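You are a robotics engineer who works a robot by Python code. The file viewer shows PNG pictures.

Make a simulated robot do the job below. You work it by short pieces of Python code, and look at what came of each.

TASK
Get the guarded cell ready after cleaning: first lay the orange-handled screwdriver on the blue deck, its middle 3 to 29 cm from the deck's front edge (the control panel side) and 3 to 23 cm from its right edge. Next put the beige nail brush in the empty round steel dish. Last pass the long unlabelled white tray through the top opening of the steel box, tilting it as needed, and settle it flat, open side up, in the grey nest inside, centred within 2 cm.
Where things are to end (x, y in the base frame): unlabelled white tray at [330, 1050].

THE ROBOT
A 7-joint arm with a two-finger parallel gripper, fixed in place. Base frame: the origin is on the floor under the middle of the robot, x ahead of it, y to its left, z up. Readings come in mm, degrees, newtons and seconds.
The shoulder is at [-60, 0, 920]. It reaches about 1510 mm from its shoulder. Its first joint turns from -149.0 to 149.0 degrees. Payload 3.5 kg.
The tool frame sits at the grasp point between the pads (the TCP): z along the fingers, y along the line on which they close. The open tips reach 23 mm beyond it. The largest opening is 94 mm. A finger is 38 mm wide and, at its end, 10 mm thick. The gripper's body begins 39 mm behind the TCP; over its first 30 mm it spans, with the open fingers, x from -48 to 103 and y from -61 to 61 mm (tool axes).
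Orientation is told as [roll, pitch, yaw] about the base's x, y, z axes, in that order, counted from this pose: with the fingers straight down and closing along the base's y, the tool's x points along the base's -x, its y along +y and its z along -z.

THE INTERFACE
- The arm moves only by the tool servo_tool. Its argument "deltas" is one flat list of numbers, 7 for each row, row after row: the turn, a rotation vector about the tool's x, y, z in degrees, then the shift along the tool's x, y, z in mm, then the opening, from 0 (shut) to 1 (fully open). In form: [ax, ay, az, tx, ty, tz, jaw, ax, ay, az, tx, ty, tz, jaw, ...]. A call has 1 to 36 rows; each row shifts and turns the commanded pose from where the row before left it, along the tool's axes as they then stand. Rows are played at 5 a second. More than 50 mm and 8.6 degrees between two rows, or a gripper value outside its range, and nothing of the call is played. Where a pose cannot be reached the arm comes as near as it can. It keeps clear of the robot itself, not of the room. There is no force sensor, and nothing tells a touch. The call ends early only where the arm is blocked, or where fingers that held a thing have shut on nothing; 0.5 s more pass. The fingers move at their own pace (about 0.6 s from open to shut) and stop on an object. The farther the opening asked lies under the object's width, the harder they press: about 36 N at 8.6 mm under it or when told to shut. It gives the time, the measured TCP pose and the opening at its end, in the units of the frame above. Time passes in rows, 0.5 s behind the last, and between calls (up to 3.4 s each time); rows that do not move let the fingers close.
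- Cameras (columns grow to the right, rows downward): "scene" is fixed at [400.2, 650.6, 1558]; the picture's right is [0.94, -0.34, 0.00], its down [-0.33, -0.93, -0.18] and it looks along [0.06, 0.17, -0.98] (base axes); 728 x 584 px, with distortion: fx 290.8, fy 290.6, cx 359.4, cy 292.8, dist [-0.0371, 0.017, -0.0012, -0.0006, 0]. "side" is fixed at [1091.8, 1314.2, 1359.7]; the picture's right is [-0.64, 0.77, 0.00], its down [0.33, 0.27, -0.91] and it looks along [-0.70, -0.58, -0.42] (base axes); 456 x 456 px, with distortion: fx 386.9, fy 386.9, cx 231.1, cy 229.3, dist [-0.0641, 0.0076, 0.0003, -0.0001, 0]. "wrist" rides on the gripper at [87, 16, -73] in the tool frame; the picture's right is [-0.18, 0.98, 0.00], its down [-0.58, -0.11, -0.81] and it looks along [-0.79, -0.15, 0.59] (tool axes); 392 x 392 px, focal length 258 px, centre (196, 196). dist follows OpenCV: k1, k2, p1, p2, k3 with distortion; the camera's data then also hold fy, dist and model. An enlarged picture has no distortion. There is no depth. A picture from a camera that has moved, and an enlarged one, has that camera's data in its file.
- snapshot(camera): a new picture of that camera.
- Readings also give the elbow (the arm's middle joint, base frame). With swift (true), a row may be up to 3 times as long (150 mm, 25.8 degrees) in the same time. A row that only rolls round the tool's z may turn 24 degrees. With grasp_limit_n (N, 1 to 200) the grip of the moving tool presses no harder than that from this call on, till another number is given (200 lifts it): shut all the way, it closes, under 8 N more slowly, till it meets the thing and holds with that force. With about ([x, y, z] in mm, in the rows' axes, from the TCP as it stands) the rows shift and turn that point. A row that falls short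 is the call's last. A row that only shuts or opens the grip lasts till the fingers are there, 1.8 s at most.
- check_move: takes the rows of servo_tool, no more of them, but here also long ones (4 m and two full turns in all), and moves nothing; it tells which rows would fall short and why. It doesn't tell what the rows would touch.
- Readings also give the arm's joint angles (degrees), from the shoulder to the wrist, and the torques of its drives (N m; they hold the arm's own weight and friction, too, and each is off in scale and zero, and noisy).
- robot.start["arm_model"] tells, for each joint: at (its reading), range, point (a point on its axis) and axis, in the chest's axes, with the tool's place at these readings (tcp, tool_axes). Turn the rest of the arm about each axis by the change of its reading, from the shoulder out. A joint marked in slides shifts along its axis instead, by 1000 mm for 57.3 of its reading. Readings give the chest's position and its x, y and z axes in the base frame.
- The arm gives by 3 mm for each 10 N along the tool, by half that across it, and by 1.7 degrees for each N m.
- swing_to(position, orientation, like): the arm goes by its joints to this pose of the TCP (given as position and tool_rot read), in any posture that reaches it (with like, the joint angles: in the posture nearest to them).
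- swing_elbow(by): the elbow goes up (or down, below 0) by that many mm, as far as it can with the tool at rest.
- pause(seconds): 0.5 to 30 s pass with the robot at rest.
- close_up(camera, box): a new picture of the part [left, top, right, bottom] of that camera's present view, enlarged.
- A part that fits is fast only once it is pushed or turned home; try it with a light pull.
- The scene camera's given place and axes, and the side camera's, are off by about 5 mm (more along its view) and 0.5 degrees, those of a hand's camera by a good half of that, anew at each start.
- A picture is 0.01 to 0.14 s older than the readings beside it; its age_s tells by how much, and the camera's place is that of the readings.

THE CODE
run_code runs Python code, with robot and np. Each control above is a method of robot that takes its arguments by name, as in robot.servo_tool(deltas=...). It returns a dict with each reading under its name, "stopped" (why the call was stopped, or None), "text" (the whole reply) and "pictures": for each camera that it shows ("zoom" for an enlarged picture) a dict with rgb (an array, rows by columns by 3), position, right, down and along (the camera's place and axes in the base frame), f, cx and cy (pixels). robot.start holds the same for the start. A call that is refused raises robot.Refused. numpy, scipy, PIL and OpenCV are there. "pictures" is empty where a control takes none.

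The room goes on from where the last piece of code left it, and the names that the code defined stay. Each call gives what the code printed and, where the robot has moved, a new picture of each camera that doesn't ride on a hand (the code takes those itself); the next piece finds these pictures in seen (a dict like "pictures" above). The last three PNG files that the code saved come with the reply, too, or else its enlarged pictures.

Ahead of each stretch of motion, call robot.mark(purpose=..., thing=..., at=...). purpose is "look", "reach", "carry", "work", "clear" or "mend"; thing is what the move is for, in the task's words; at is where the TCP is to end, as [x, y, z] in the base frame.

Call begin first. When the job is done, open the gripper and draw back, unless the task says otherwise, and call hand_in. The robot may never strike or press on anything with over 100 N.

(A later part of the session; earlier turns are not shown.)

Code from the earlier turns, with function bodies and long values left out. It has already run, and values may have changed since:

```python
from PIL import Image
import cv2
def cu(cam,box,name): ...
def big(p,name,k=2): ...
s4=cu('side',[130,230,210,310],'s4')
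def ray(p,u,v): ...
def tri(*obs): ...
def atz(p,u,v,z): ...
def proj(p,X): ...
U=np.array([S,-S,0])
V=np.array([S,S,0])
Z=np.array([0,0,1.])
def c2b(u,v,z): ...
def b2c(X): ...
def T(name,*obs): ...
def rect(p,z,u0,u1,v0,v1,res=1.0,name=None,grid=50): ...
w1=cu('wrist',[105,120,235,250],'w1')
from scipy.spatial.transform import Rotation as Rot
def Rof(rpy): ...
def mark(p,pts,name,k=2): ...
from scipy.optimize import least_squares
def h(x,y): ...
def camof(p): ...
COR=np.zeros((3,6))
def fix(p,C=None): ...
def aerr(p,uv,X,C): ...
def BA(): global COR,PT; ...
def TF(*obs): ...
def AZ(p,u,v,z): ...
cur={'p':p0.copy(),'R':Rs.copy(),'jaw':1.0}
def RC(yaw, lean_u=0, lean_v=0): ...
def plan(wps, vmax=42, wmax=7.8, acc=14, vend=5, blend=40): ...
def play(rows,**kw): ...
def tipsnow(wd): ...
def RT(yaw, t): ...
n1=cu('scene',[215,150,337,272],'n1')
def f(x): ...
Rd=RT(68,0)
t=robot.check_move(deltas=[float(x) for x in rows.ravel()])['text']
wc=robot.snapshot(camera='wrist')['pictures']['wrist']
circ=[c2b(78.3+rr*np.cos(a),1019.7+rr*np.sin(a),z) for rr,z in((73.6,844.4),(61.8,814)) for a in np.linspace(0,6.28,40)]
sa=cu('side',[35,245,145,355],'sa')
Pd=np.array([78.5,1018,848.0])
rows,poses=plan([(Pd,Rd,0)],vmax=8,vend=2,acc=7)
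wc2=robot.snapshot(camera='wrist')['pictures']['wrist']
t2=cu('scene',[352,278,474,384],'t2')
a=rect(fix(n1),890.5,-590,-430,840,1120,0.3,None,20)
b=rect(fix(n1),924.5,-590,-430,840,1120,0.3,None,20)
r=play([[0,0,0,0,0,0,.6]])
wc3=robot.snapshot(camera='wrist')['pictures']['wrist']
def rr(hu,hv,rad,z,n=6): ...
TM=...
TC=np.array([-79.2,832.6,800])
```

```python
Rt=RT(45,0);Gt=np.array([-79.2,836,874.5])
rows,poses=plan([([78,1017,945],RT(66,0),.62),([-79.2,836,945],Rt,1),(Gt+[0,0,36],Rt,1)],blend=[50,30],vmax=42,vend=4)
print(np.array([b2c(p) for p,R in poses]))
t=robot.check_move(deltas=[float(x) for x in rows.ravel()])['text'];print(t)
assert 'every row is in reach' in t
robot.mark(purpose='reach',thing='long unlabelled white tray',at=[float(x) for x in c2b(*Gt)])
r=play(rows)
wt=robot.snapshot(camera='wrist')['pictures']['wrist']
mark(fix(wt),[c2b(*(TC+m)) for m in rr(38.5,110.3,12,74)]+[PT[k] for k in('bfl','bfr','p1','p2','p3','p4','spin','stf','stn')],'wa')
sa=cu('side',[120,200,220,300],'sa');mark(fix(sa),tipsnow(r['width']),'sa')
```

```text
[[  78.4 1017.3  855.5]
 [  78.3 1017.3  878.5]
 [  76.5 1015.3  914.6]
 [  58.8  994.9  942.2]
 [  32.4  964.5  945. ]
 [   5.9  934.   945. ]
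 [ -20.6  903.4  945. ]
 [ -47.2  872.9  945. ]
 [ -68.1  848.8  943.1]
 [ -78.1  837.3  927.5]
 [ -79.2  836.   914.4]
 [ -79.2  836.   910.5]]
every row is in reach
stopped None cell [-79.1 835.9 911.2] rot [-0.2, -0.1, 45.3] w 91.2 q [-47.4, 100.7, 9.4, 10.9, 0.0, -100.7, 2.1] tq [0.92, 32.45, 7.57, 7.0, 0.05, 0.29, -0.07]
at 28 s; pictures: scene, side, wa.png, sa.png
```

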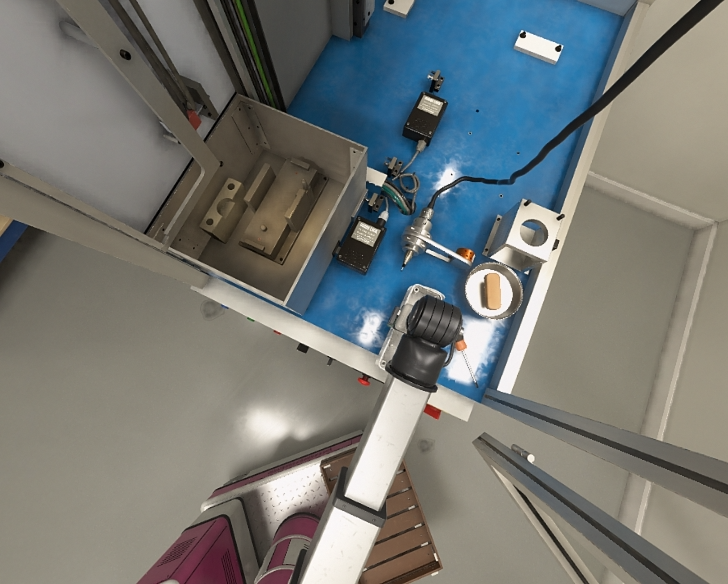

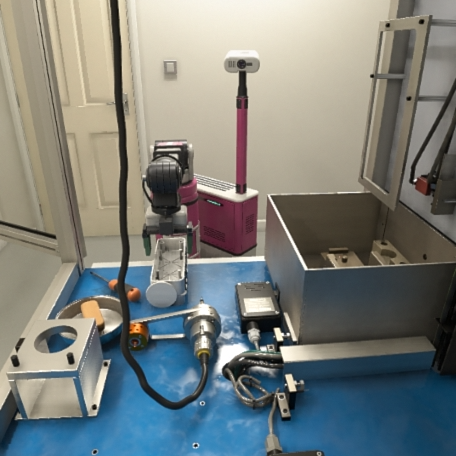

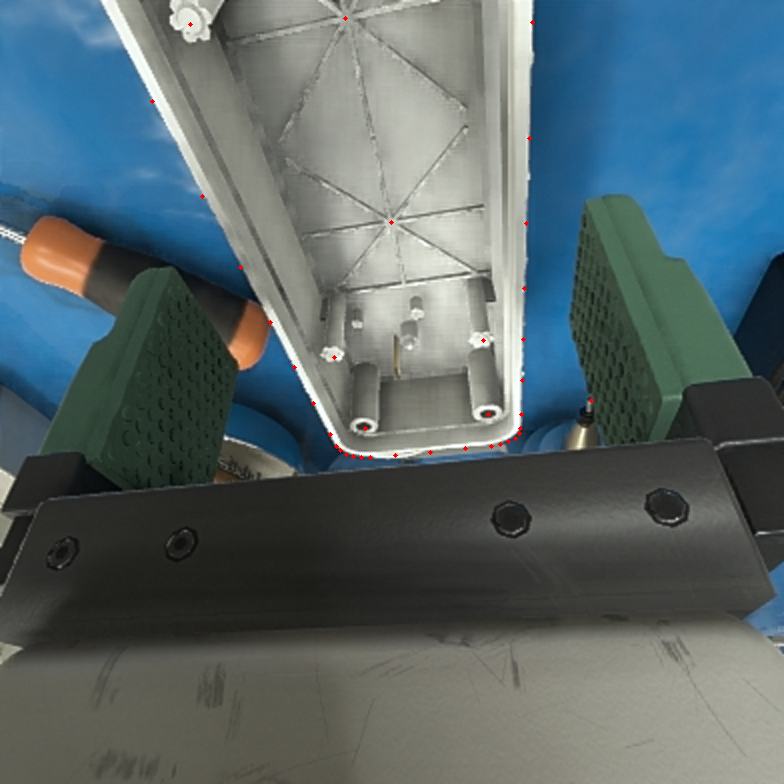

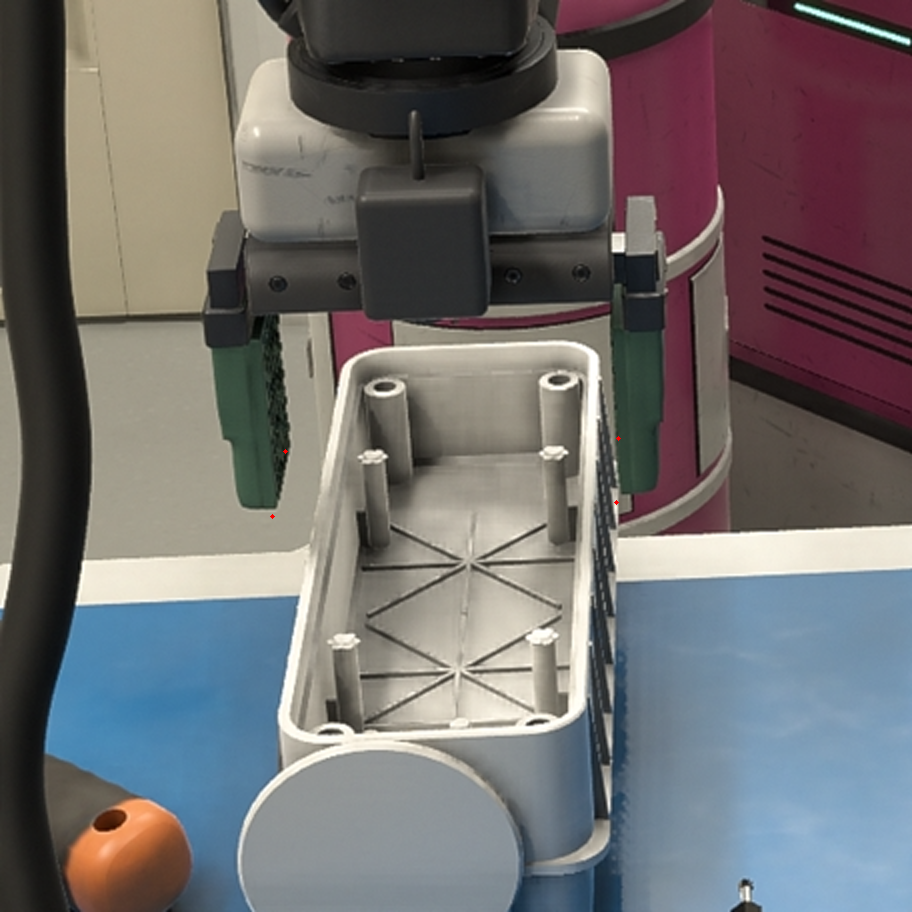

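```python
rows,poses=plan([(Gt+[0,0,-.3],RT(45.1,0),1)],vmax=18,vend=3,acc=10)
r=play(rows)
assert r['stopped'] is None and np.linalg.norm(b2c(cur['p'])-Gt)<4
wt1=robot.snapshot(camera='wrist')['pictures']['wrist']
r=play([[0,0,0,0,0,0,0]])
wt2=robot.snapshot(camera='wrist')['pictures']['wrist']
pts=[c2b(*(TC+m)) for m in rr(38.5,110.3,12,74)]+[PT[k] for k in('bfl','bfr','p1','p2','p3','p4','spin','stf','stn')]
mark(fix(wt2),pts,'wa')
sg=cu('side',[125,215,220,310],'sa');mark(fix(sg),tipsnow(r['width'])+pts,'sa')
pG,RG=cur['p'].copy(),cur['R'].copy()
```

```text
stopped None cell [-80.  836.1 876.5] rot [0.3, 0.4, 44.7] w 91.2 q [-47.3, 98.4, 9.2, 10.8, 0.4, -98.6, 2.6] tq [1.13, 31.23, 6.59, 5.69, -0.07, 0.32, 0.01]
stopped None cell [-79.8 836.4 876.6] rot [0.5, 0.4, 44.9] w 81.7 q [-47.2, 98.4, 9.2, 10.8, 0.7, -98.7, 2.5] tq [1.68, 30.29, 4.81, 4.95, -0.55, 0.21, 0.06]
at 31 s; pictures: scene, side, wa.png, sa.png
```

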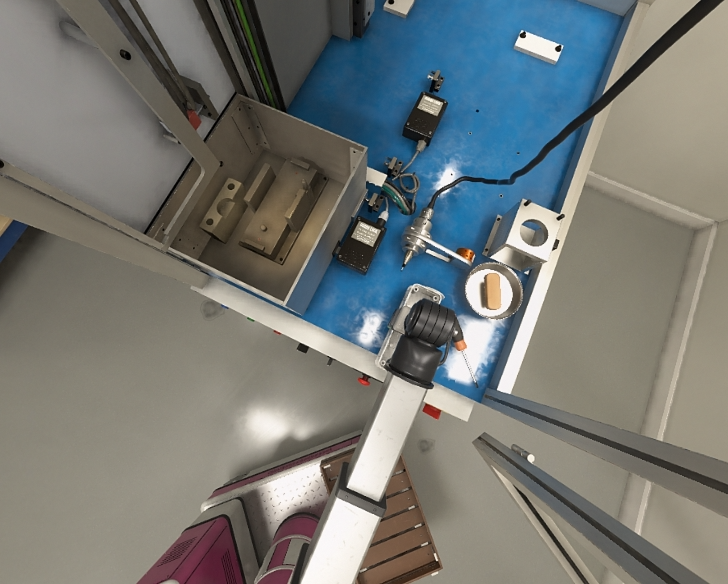

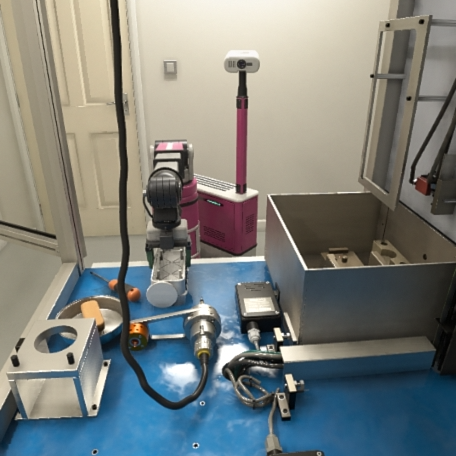

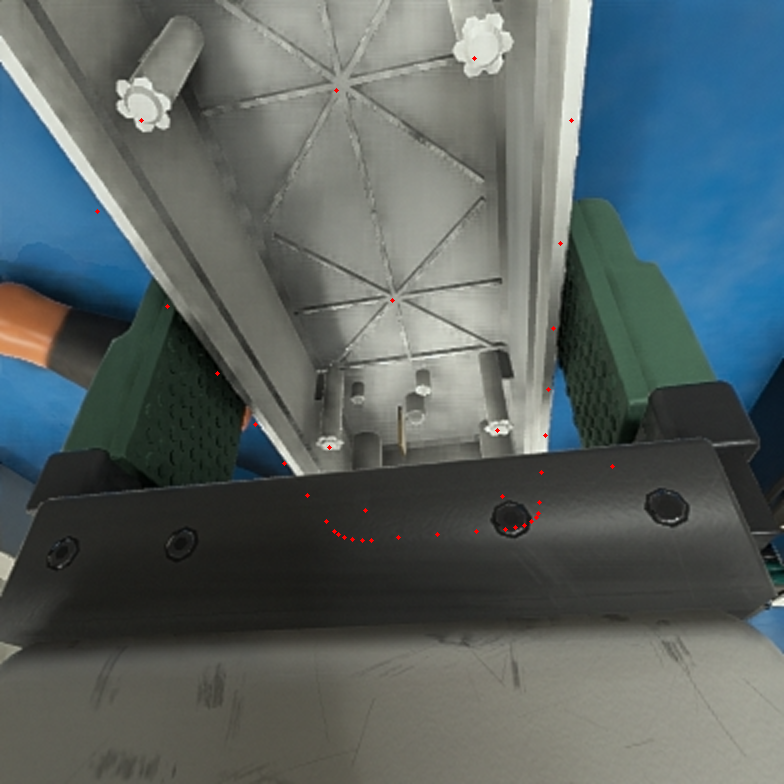

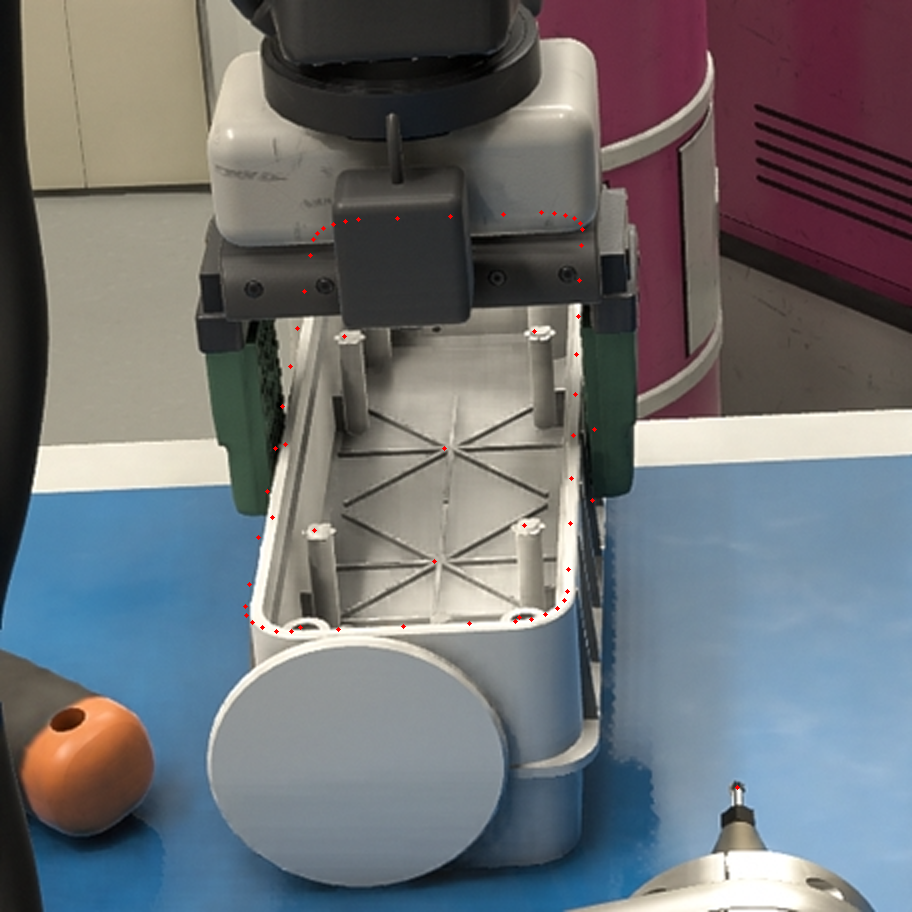

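```python
Pn=np.array([-508.3,980.0,955.0])
robot.mark(purpose='carry',thing='long unlabelled white tray',at=[float(x) for x in c2b(*Pn)])
rows,poses=plan([([-80,836,935],Rt,0)],vmax=25,vend=8,acc=9)
r=play(rows)
wt3=robot.snapshot(camera='wrist')['pictures']['wrist']
def ride(X): return cur['p']+cur['R']@(RG.T@(X-pG))
mark(fix(wt3),[ride(X) for X in pts],'wa')
sa=cu('side',[125,195,225,305],'sa');mark(fix(sa),[ride(c2b(*(TC+m))) for m in TM],'sa')
```

```text
stopped None cell [-78.8 835.9 933.2] rot [-0.4, 0.0, 44.9] w 81.6 q [-47.4, 102.0, 9.5, 11.0, -0.4, -102.0, 2.5] tq [0.41, 32.79, 8.69, 8.35, 0.06, 0.16, -0.01]
at 32 s; pictures: scene, side, wa.png, sa.png
```

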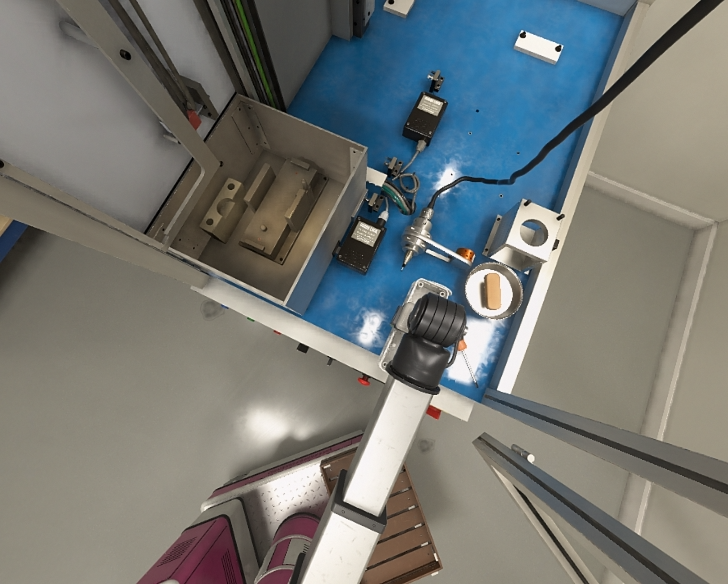

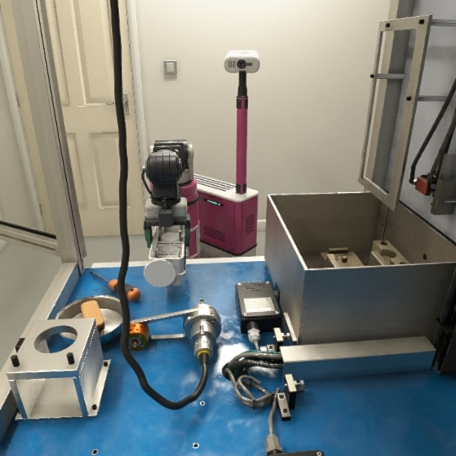

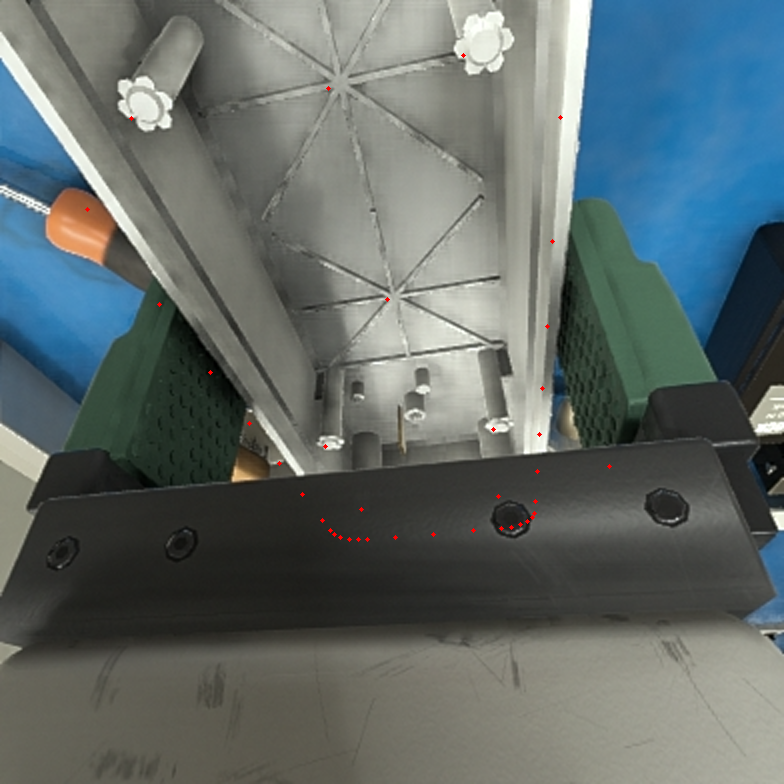

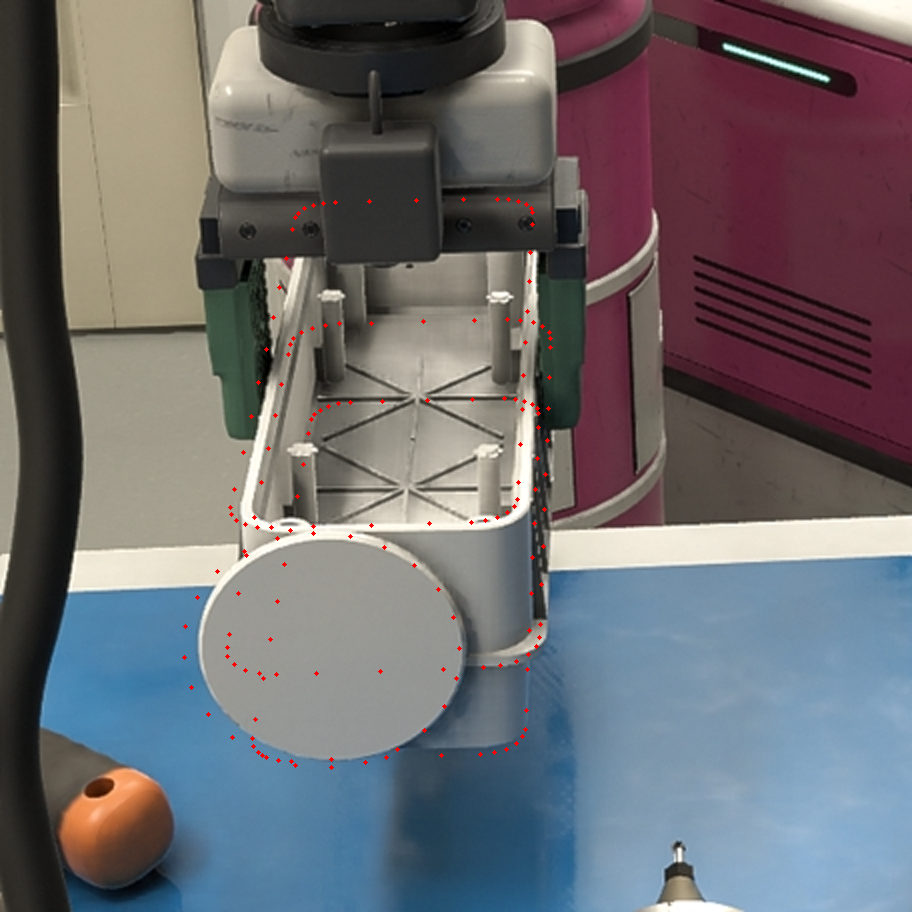

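```python
rows,poses=plan([([-215,895,1112],Rt,0),([-503,979,1112],Rt,0),([-507,980,1030],Rt,0)],blend=[70,45],vmax=36,vend=4,acc=11)
print(np.array([b2c(p) for p,R in poses]))
t=robot.check_move(deltas=[float(x) for x in rows.ravel()])['text'];print(t)
assert 'every row is in reach' in t
r=play(rows)
wt4=robot.snapshot(camera='wrist')['pictures']['wrist'];big(wt4,'wa')
sb=cu('side',[315,180,415,280],'sa');big(sb,'sa')
nb=cu('scene',[205,140,335,265],'nb')
```

```text
[[ -83.1  837.8  938.8]
 [ -93.5  842.3  952.5]
 [-110.   849.5  974.2]
 [-130.   858.2 1000.5]
 [-150.   866.8 1026.8]
 [-170.1  875.5 1053. ]
 [-191.8  884.5 1077.8]
 [-218.3  894.3 1096.8]
 [-248.8  904.4 1108.2]
 [-281.2  914.3 1112. ]
 [-314.   923.9 1112. ]
 [-346.8  933.4 1112. ]
 [-379.6  943.  1112. ]
 [-412.4  952.6 1112. ]
 [-445.2  962.2 1112. ]
 [-477.8  971.6 1109.5]
 [-500.8  978.3 1088.4]
 [-505.4  979.6 1063.3]
 [-506.3  979.8 1044.9]
 [-506.8  980.  1033.8]
 [-507.   980.  1030. ]]
would fall short: row 8, 9 (row 8: the arm would meet the robot's body; short by 29.0 mm and 0.0 degrees; another posture of the arm reaches the last pose)
Traceback (most recent call last):
  File "code31", line 5, in <module>
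    assert 'every row is in reach' in t
           ^^^^^^^^^^^^^^^^^^^^^^^^^^^^
AssertionError
at 32 s; pictures: scene, side
```

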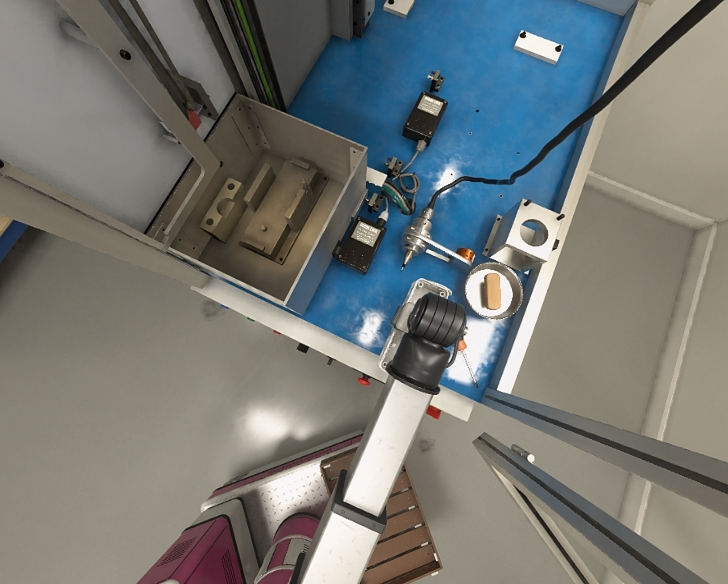

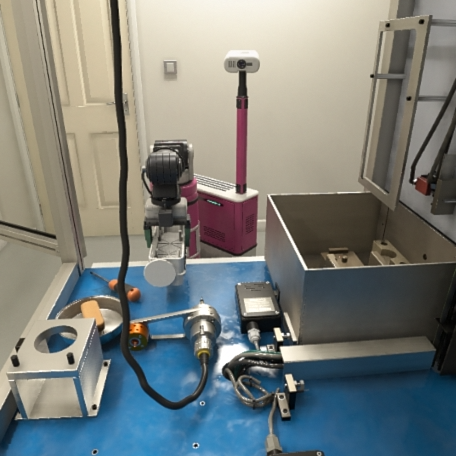

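```python
for v1,zz,ln in ((960,1108,0),(980,1105,0),(940,1115,-4),(920,1118,-6)):
    Rl_=RC(45,0,ln)
    rows,poses=plan([([-215,v1,zz],Rl_,0),([-503,979,zz],Rl_,0),([-507,980,1030],Rt,0)],blend=[70,45],vmax=36,vend=4,acc=11)
    print(v1,zz,ln,robot.check_move(deltas=[float(x) for x in rows.ravel()])['text'])
    cs=np.array([[b2c(p+R@[x,y,76]) for x in(-112,115) for y in(-52,0,43)] for p,R in poses]).reshape(-1,3)
    m=(cs[:,0]>-370)&(cs[:,0]<-312);print('  lowest over the wall',cs[m,2].min())
```

```text
960 1108 0 every row is in reach
  lowest over the wall 1032.0
980 1105 0 every row is in reach
  lowest over the wall 1029.0
940 1115 -4 every row is in reach
  lowest over the wall 1030.70551408027
920 1118 -6 every row is in reach
  lowest over the wall 1030.2172236817603
at 32 s; pictures: scene, side
```

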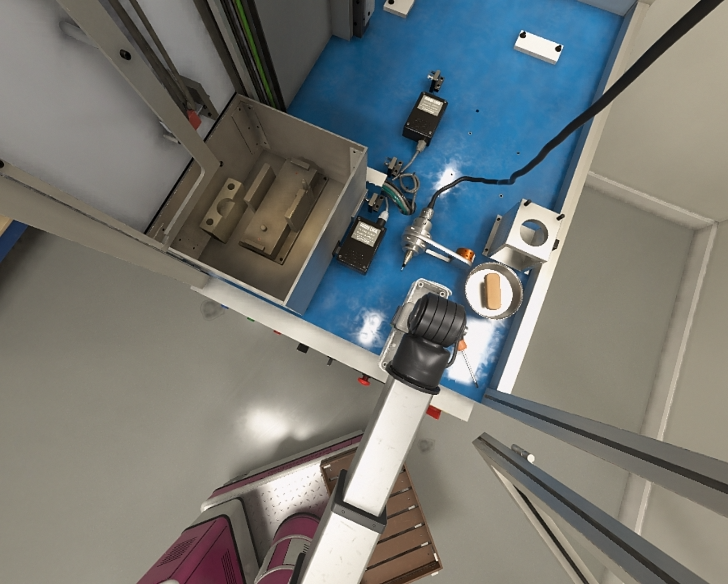

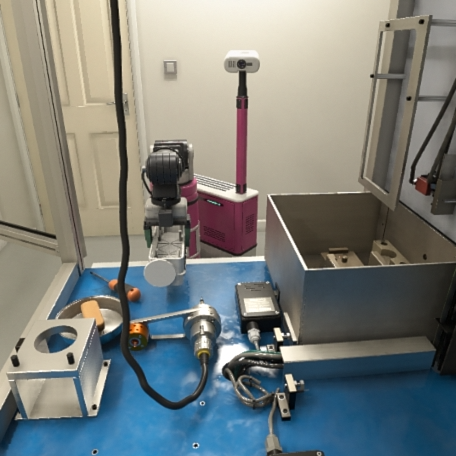

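```python
Rl_=RC(45,0,-4)
rows,poses=plan([([-215,950,1114],Rl_,0),([-503,979,1114],Rl_,0),([-507,980,1028],Rt,0)],blend=[70,45],vmax=36,vend=4,acc=11)
t=robot.check_move(deltas=[float(x) for x in rows.ravel()])['text'];print(t)
assert 'every row is in reach' in t
robot.mark(purpose='carry',thing='long unlabelled white tray',at=[float(x) for x in c2b(*Pn)])
r=play(rows)
wt4=robot.snapshot(camera='wrist')['pictures']['wrist'];big(wt4,'wa')
sb=cu('side',[315,180,415,280],'sa');big(sb,'sa')
nb=cu('scene',[205,140,335,265],'nb')
```

```text
every row is in reach
stopped None cell [-509.1  978.4 1029.4] rot [0.0, -0.5, 44.9] w 81.6 q [-69.5, 104.2, 17.0, 18.3, 0.0, -103.7, 24.5] tq [1.06, 44.07, 11.01, 9.37, 0.04, 0.2, 0.04]
at 37 s; pictures: scene, side, wa.png, sa.png, nb.png
```

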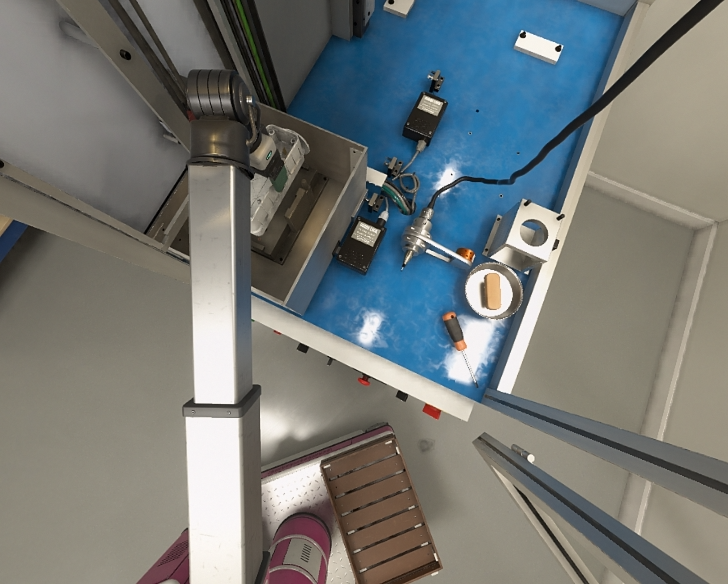

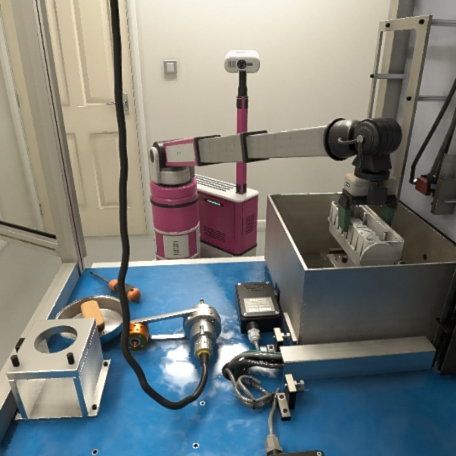

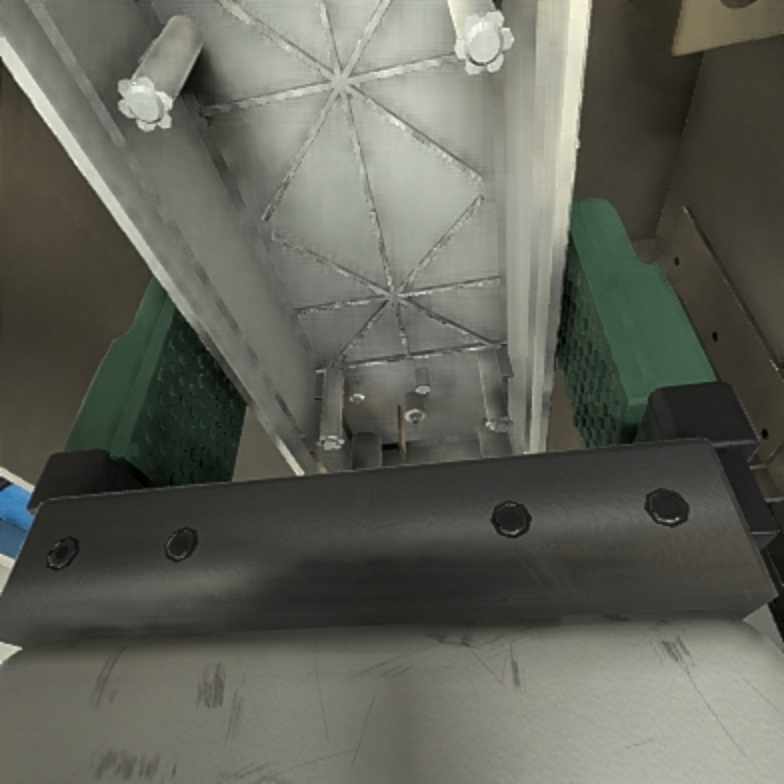

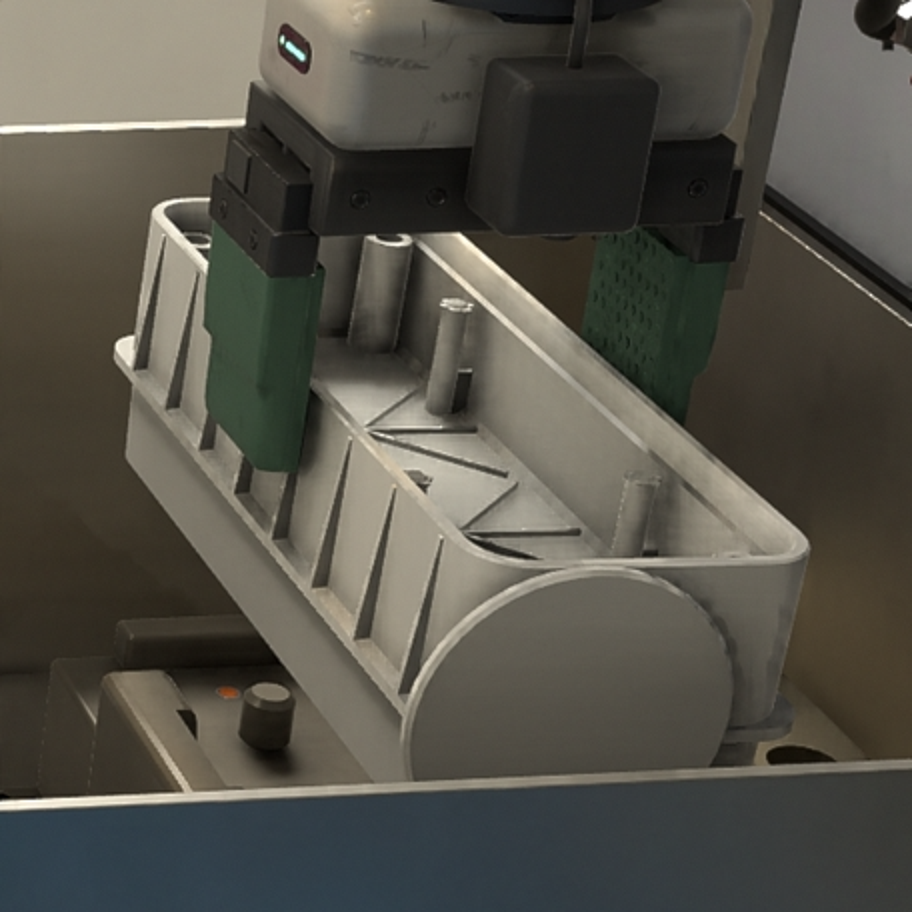

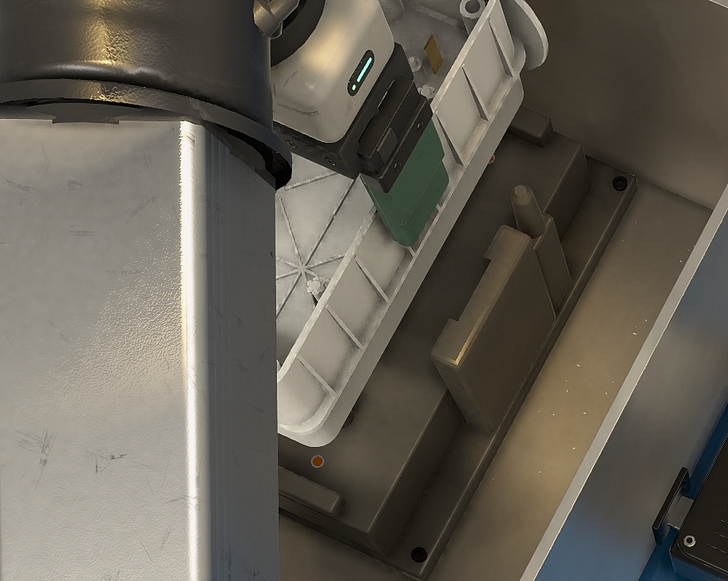

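```python
nb=cu('scene',[212,122,345,240],'nb')
MOD={k:b2c(PT[k])-TC for k in('bfl','bfr','bnl','bnr','stf','stn','p1','p2','p3','p4')}
print(MOD)
im=cv2.resize(nb['rgb'][:, 200:560],None,fx=2,fy=2,interpolation=cv2.INTER_CUBIC);Image.fromarray(im).save('nb.png')
```

```text
{'bfl': array([-26.5,  97. ,  66.7]), 'bfr': array([26. , 97.5, 66.8]), 'bnl': array([-26.2, -96.5,  66.7]), 'bnr': array([ 26.4, -96.7,  66.6]), 'stf': array([ 0.1, 19.7, 36.3]), 'stn': array([  0.5, -39.9,  36.3]), 'p1': array([-26.3,  52.1,  65.4]), 'p2': array([26.6, 50.6, 66. ]), 'p3': array([-25.8, -51.8,  65.8]), 'p4': array([ 27.1, -53.2,  66. ])}
at 37 s; pictures: nb.png
```

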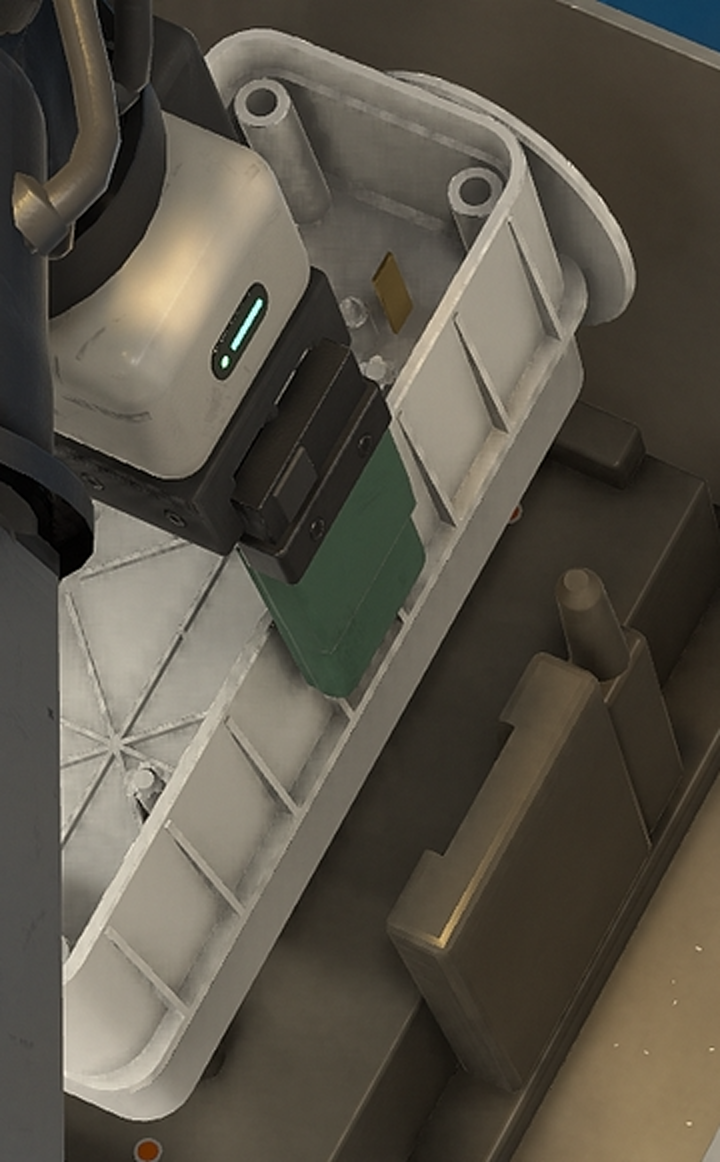

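```python
def hn(x,y): a=h(x,y);return (a[0]+200,a[1])
def fitpose(obs,x0):
    def f(x):
        R=Rot.from_rotvec(x[3:],degrees=True).as_matrix()
        return np.concatenate([aerr(p,uv,c2b(*(x[:3]+R@MOD[k])),COR) for k,p,uv in obs])
    s=least_squares(f,np.r_[x0,0,0,0]);
    with np.printoptions(precision=2): print('pose',s.x,'res',np.abs(s.fun).max())
    return s.x
obs=[('bfl',nb,hn(262,102)),('bfr',nb,hn(476,191)),('p2',nb,hn(376,370)),('p4',nb,hn(145,778)),('stn',nb,hn(115,745)),
('bnl',sb,h(389,239)),('bnr',sb,h(193,238)),('p3',sb,h(456,302)),('p1',sb,h(642,476)),('p2',sb,h(413,478)),('stn',sb,h(364,427))]
xa=fitpose(obs,[-508,976,953])
WOB=[('p4',h(144,105)),('p3',h(484,44)),('stn',h(341,82)),('stf',h(393,296)),('p2',h(331,442)),('p1',h(499,426))]
xw=fitpose([(k,wt4,uv) for k,uv in WOB],[-508,976,953])
print('Rwall inner front',TF((n1,403,315),(sb,*h(162,672))),'Rwall outer',TF((n1,430,328),(sb,*h(104,674))))
print('dot',TF((nb,*hn(147,1151)),(sb,*h(227,692))))
def ov(x,p,name,k):
    R=Rot.from_rotvec(x[3:],degrees=True).as_matrix();mark(fix(p),[c2b(*(x[:3]+R@m)) for m in TM],name,k)
ov(xa,nb,'o1',2)
```

```text
pose [-508.36  976.04  951.91    0.65   -0.44   -0.11] res 1.724773236023674
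pose [-509.13  976.34  951.93    1.     -0.35   -0.31] res 0.3944197283019816
Rwall inner front (array([-462.5,  943.7,  924.4]), [0.4, 0.4]) Rwall outer (array([-447.2,  943.4,  924.4]), [0.4, 0.4])
dot (array([-508.8,  877.2,  879.1]), [0.3, 0.3])
at 37 s; pictures: o1.png
```

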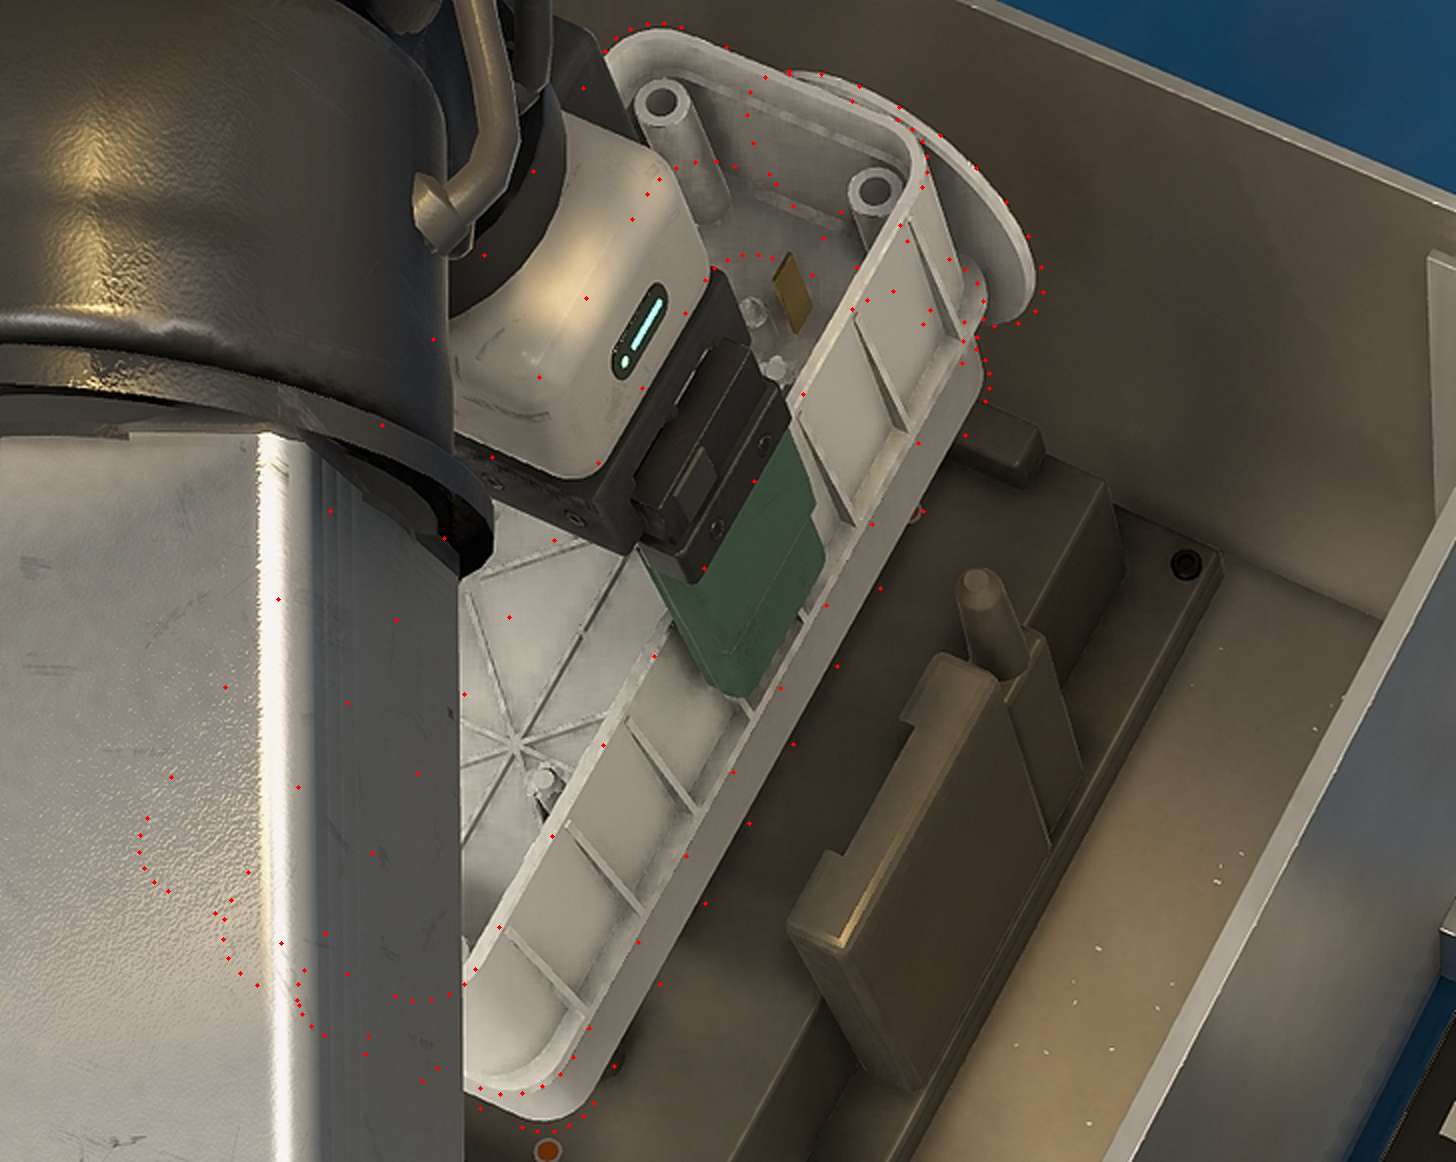

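```python
Mc=np.array([U,V,Z]).T
def goal(x,tgt,frac=1):
    dR=Mc@Rot.from_rotvec(-frac*x[3:],degrees=True).as_matrix()@Mc.T
    p=c2b(*tgt)+dR@(cur['p']-c2b(*x[:3]));return b2c(p),dR@cur['R']
xm=.6*xa+.4*xw
g,Rn=goal(xm,[-508.5,976.4,900])
rows,poses=plan([(g,Rn,0)],vmax=18,vend=3,acc=9)
r=play(rows)
nb=cu('scene',[212,135,345,253],'nb');sb=cu('side',[315,190,415,290],'sa')
x0=np.array([-508.5,976.4,900,0,0,0])
def show(x):
    R=Rot.from_rotvec(x[3:],degrees=True).as_matrix();pp=[c2b(*(x[:3]+R@m)) for m in MOD.values()]
    mark(fix(nb),pp,'nb',2);Image.open('nb.png').crop((400,0,1120,1162)).save('nb.png');mark(fix(sb),pp,'sa',2)
show(x0)
wt5=robot.snapshot(camera='wrist')['pictures']['wrist'];big(wt5,'wa')
```

```text
stopped None cell [-509.   979.1  975.9] rot [0.8, 0.5, 45.5] w 81.6 q [-69.3, 101.7, 16.7, 18.0, 0.9, -101.7, 24.0] tq [2.38, 43.17, 8.59, 7.89, -0.06, 0.16, 0.01]
at 39 s; pictures: scene, side, nb.png, sa.png, wa.png
```

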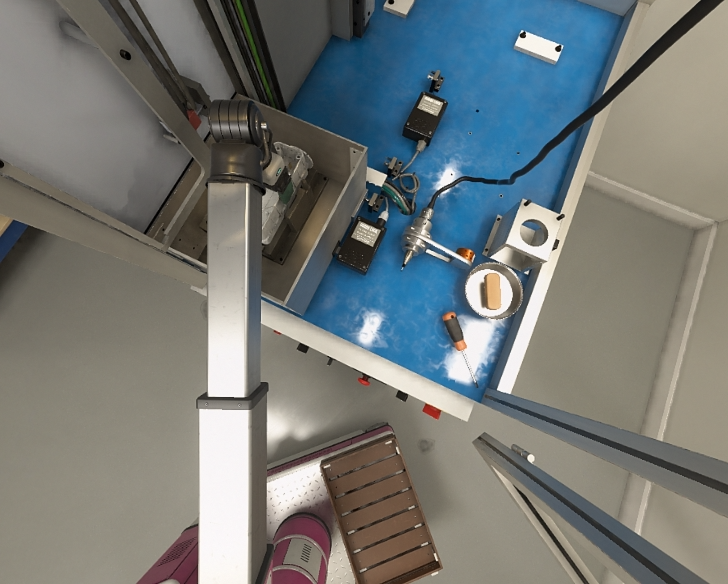

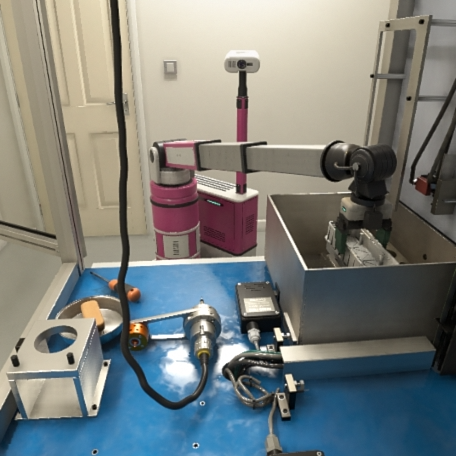

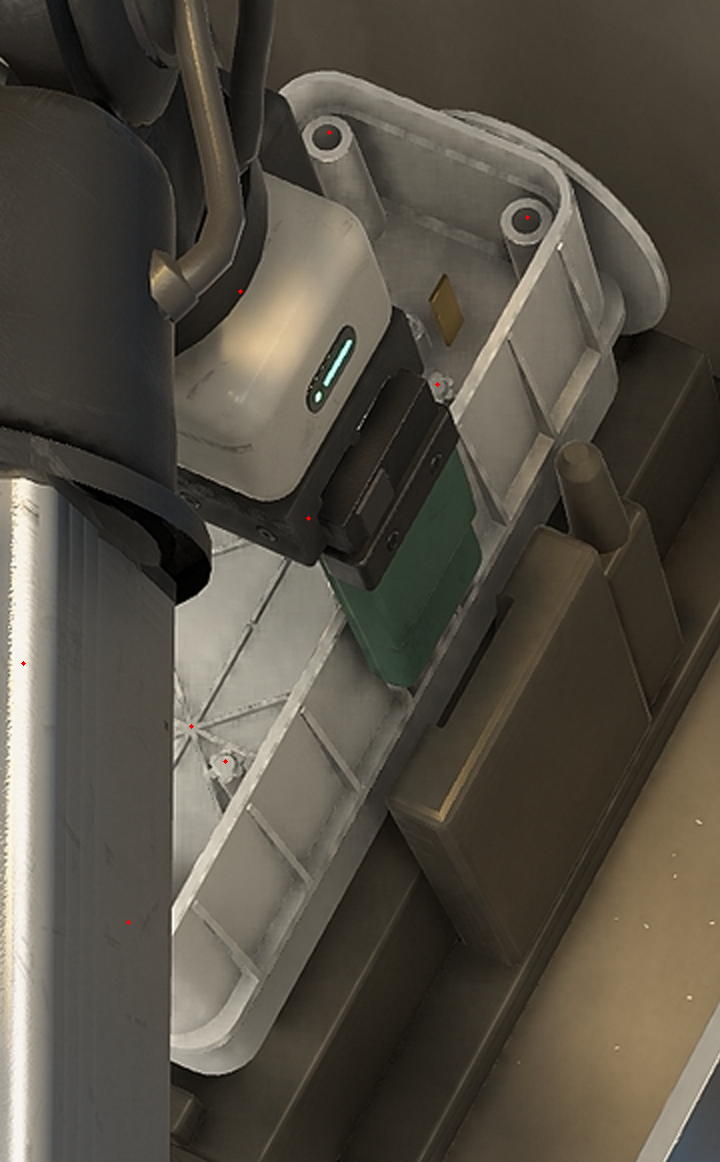

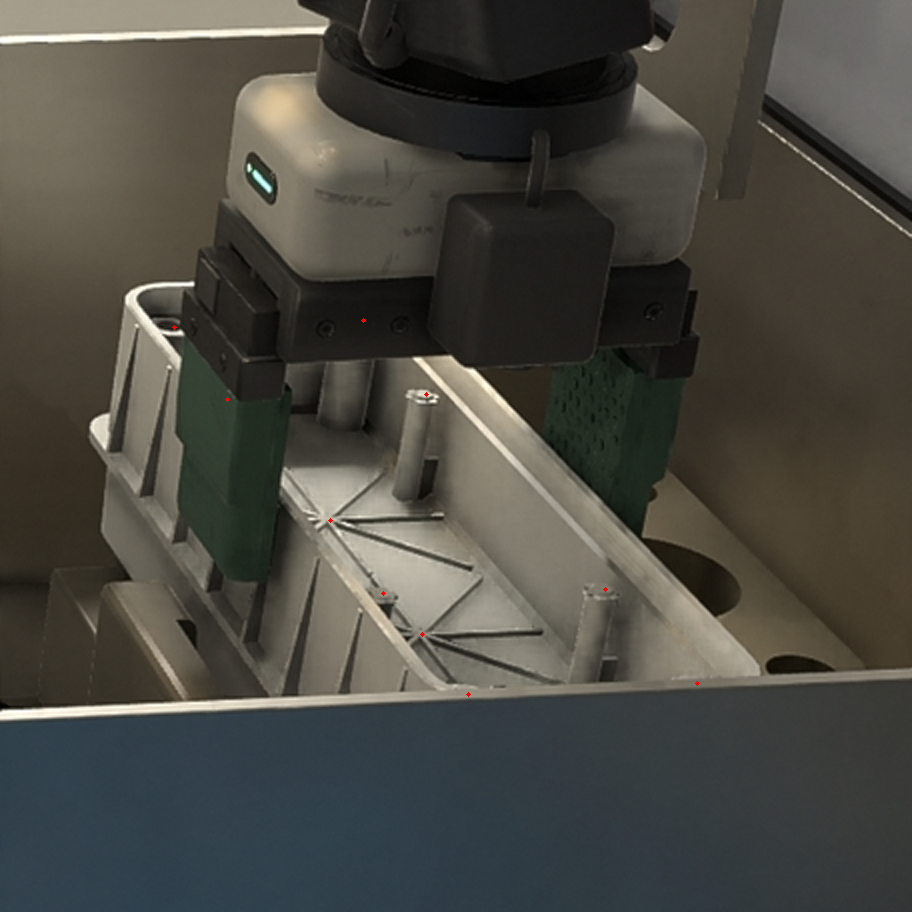

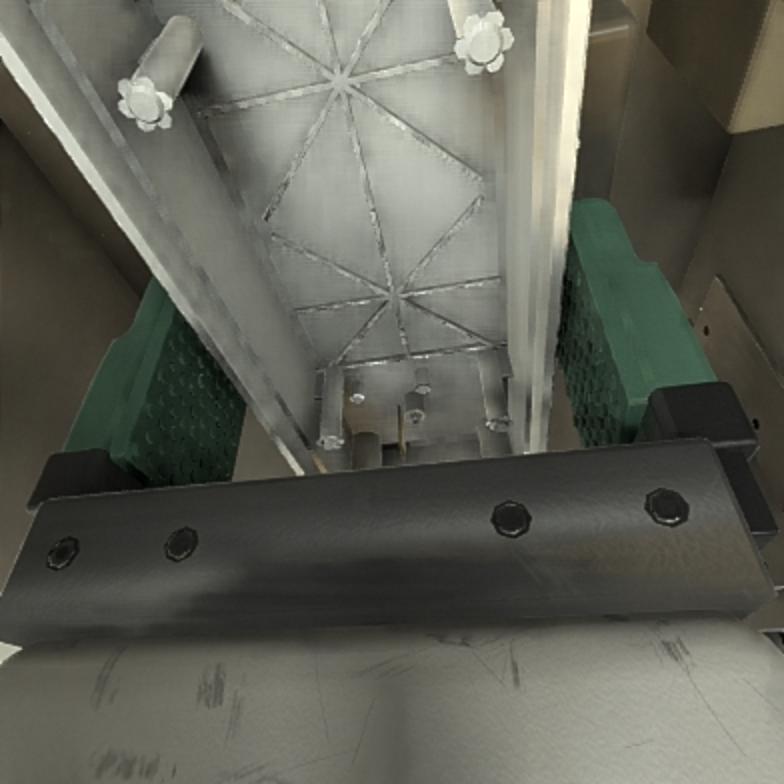

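```python
obs=[('bfl',nb,hn(327,136)),('bfr',nb,hn(525,220)),('p2',nb,hn(439,386)),('p4',nb,hn(226,767)),('stn',nb,hn(192,729)),
('bnr',sb,h(168,324)),('p3',sb,h(422,395)),('p1',sb,h(602,589)),('p2',sb,h(379,593)),('stn',sb,h(326,521)),('stf',sb,h(420,635))]
xa=fitpose(obs,[-508,976,900])
def shift(a,b):
    out=[]
    A=cv2.cvtColor(a['rgb'],cv2.COLOR_RGB2GRAY);B=cv2.cvtColor(b['rgb'],cv2.COLOR_RGB2GRAY)
    for k,(u,v) in WOB[:4]:
        u,v=int(u),int(v);t=A[max(v-14,0):v+14,u-14:u+14];y0=max(v-40,0)
        m=cv2.matchTemplate(B[y0:v+40,u-40:u+40],t,cv2.TM_CCOEFF_NORMED);_,s,_,l=cv2.minMaxLoc(m)
        out.append((l[0]-26,l[1]+y0-max(v-14,0)))
    return np.array(out)
def down(ds,jaw=0):
    return play([[0,0,0,*(cur['R'].T@c2b(*d)),jaw] for d in ds])
r=down([[0,0,-3],[0,0,-4],[0,0,-3]])
wt6=robot.snapshot(camera='wrist')['pictures']['wrist'];big(wt6,'wa');print(shift(wt5,wt6))
nb=cu('scene',[212,135,345,253],'nb');sb=cu('side',[315,190,415,290],'sa')
show(xa-[0,0,10,0,0,0])
```

```text
pose [-507.88  975.58  899.71   -0.07   -0.09    0.32] res 0.7576172519794199
stopped None cell [-508.6  978.6  970.1] rot [0.3, 0.4, 45.5] w 81.6 q [-69.4, 101.4, 16.7, 17.9, 0.5, -101.6, 23.9] tq [2.22, 33.39, 6.6, 5.62, -0.01, 0.09, 0.07]
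[[0 0]
 [0 0]
 [0 0]
 [0 0]]
at 39 s; pictures: scene, side, wa.png, nb.png, sa.png
```

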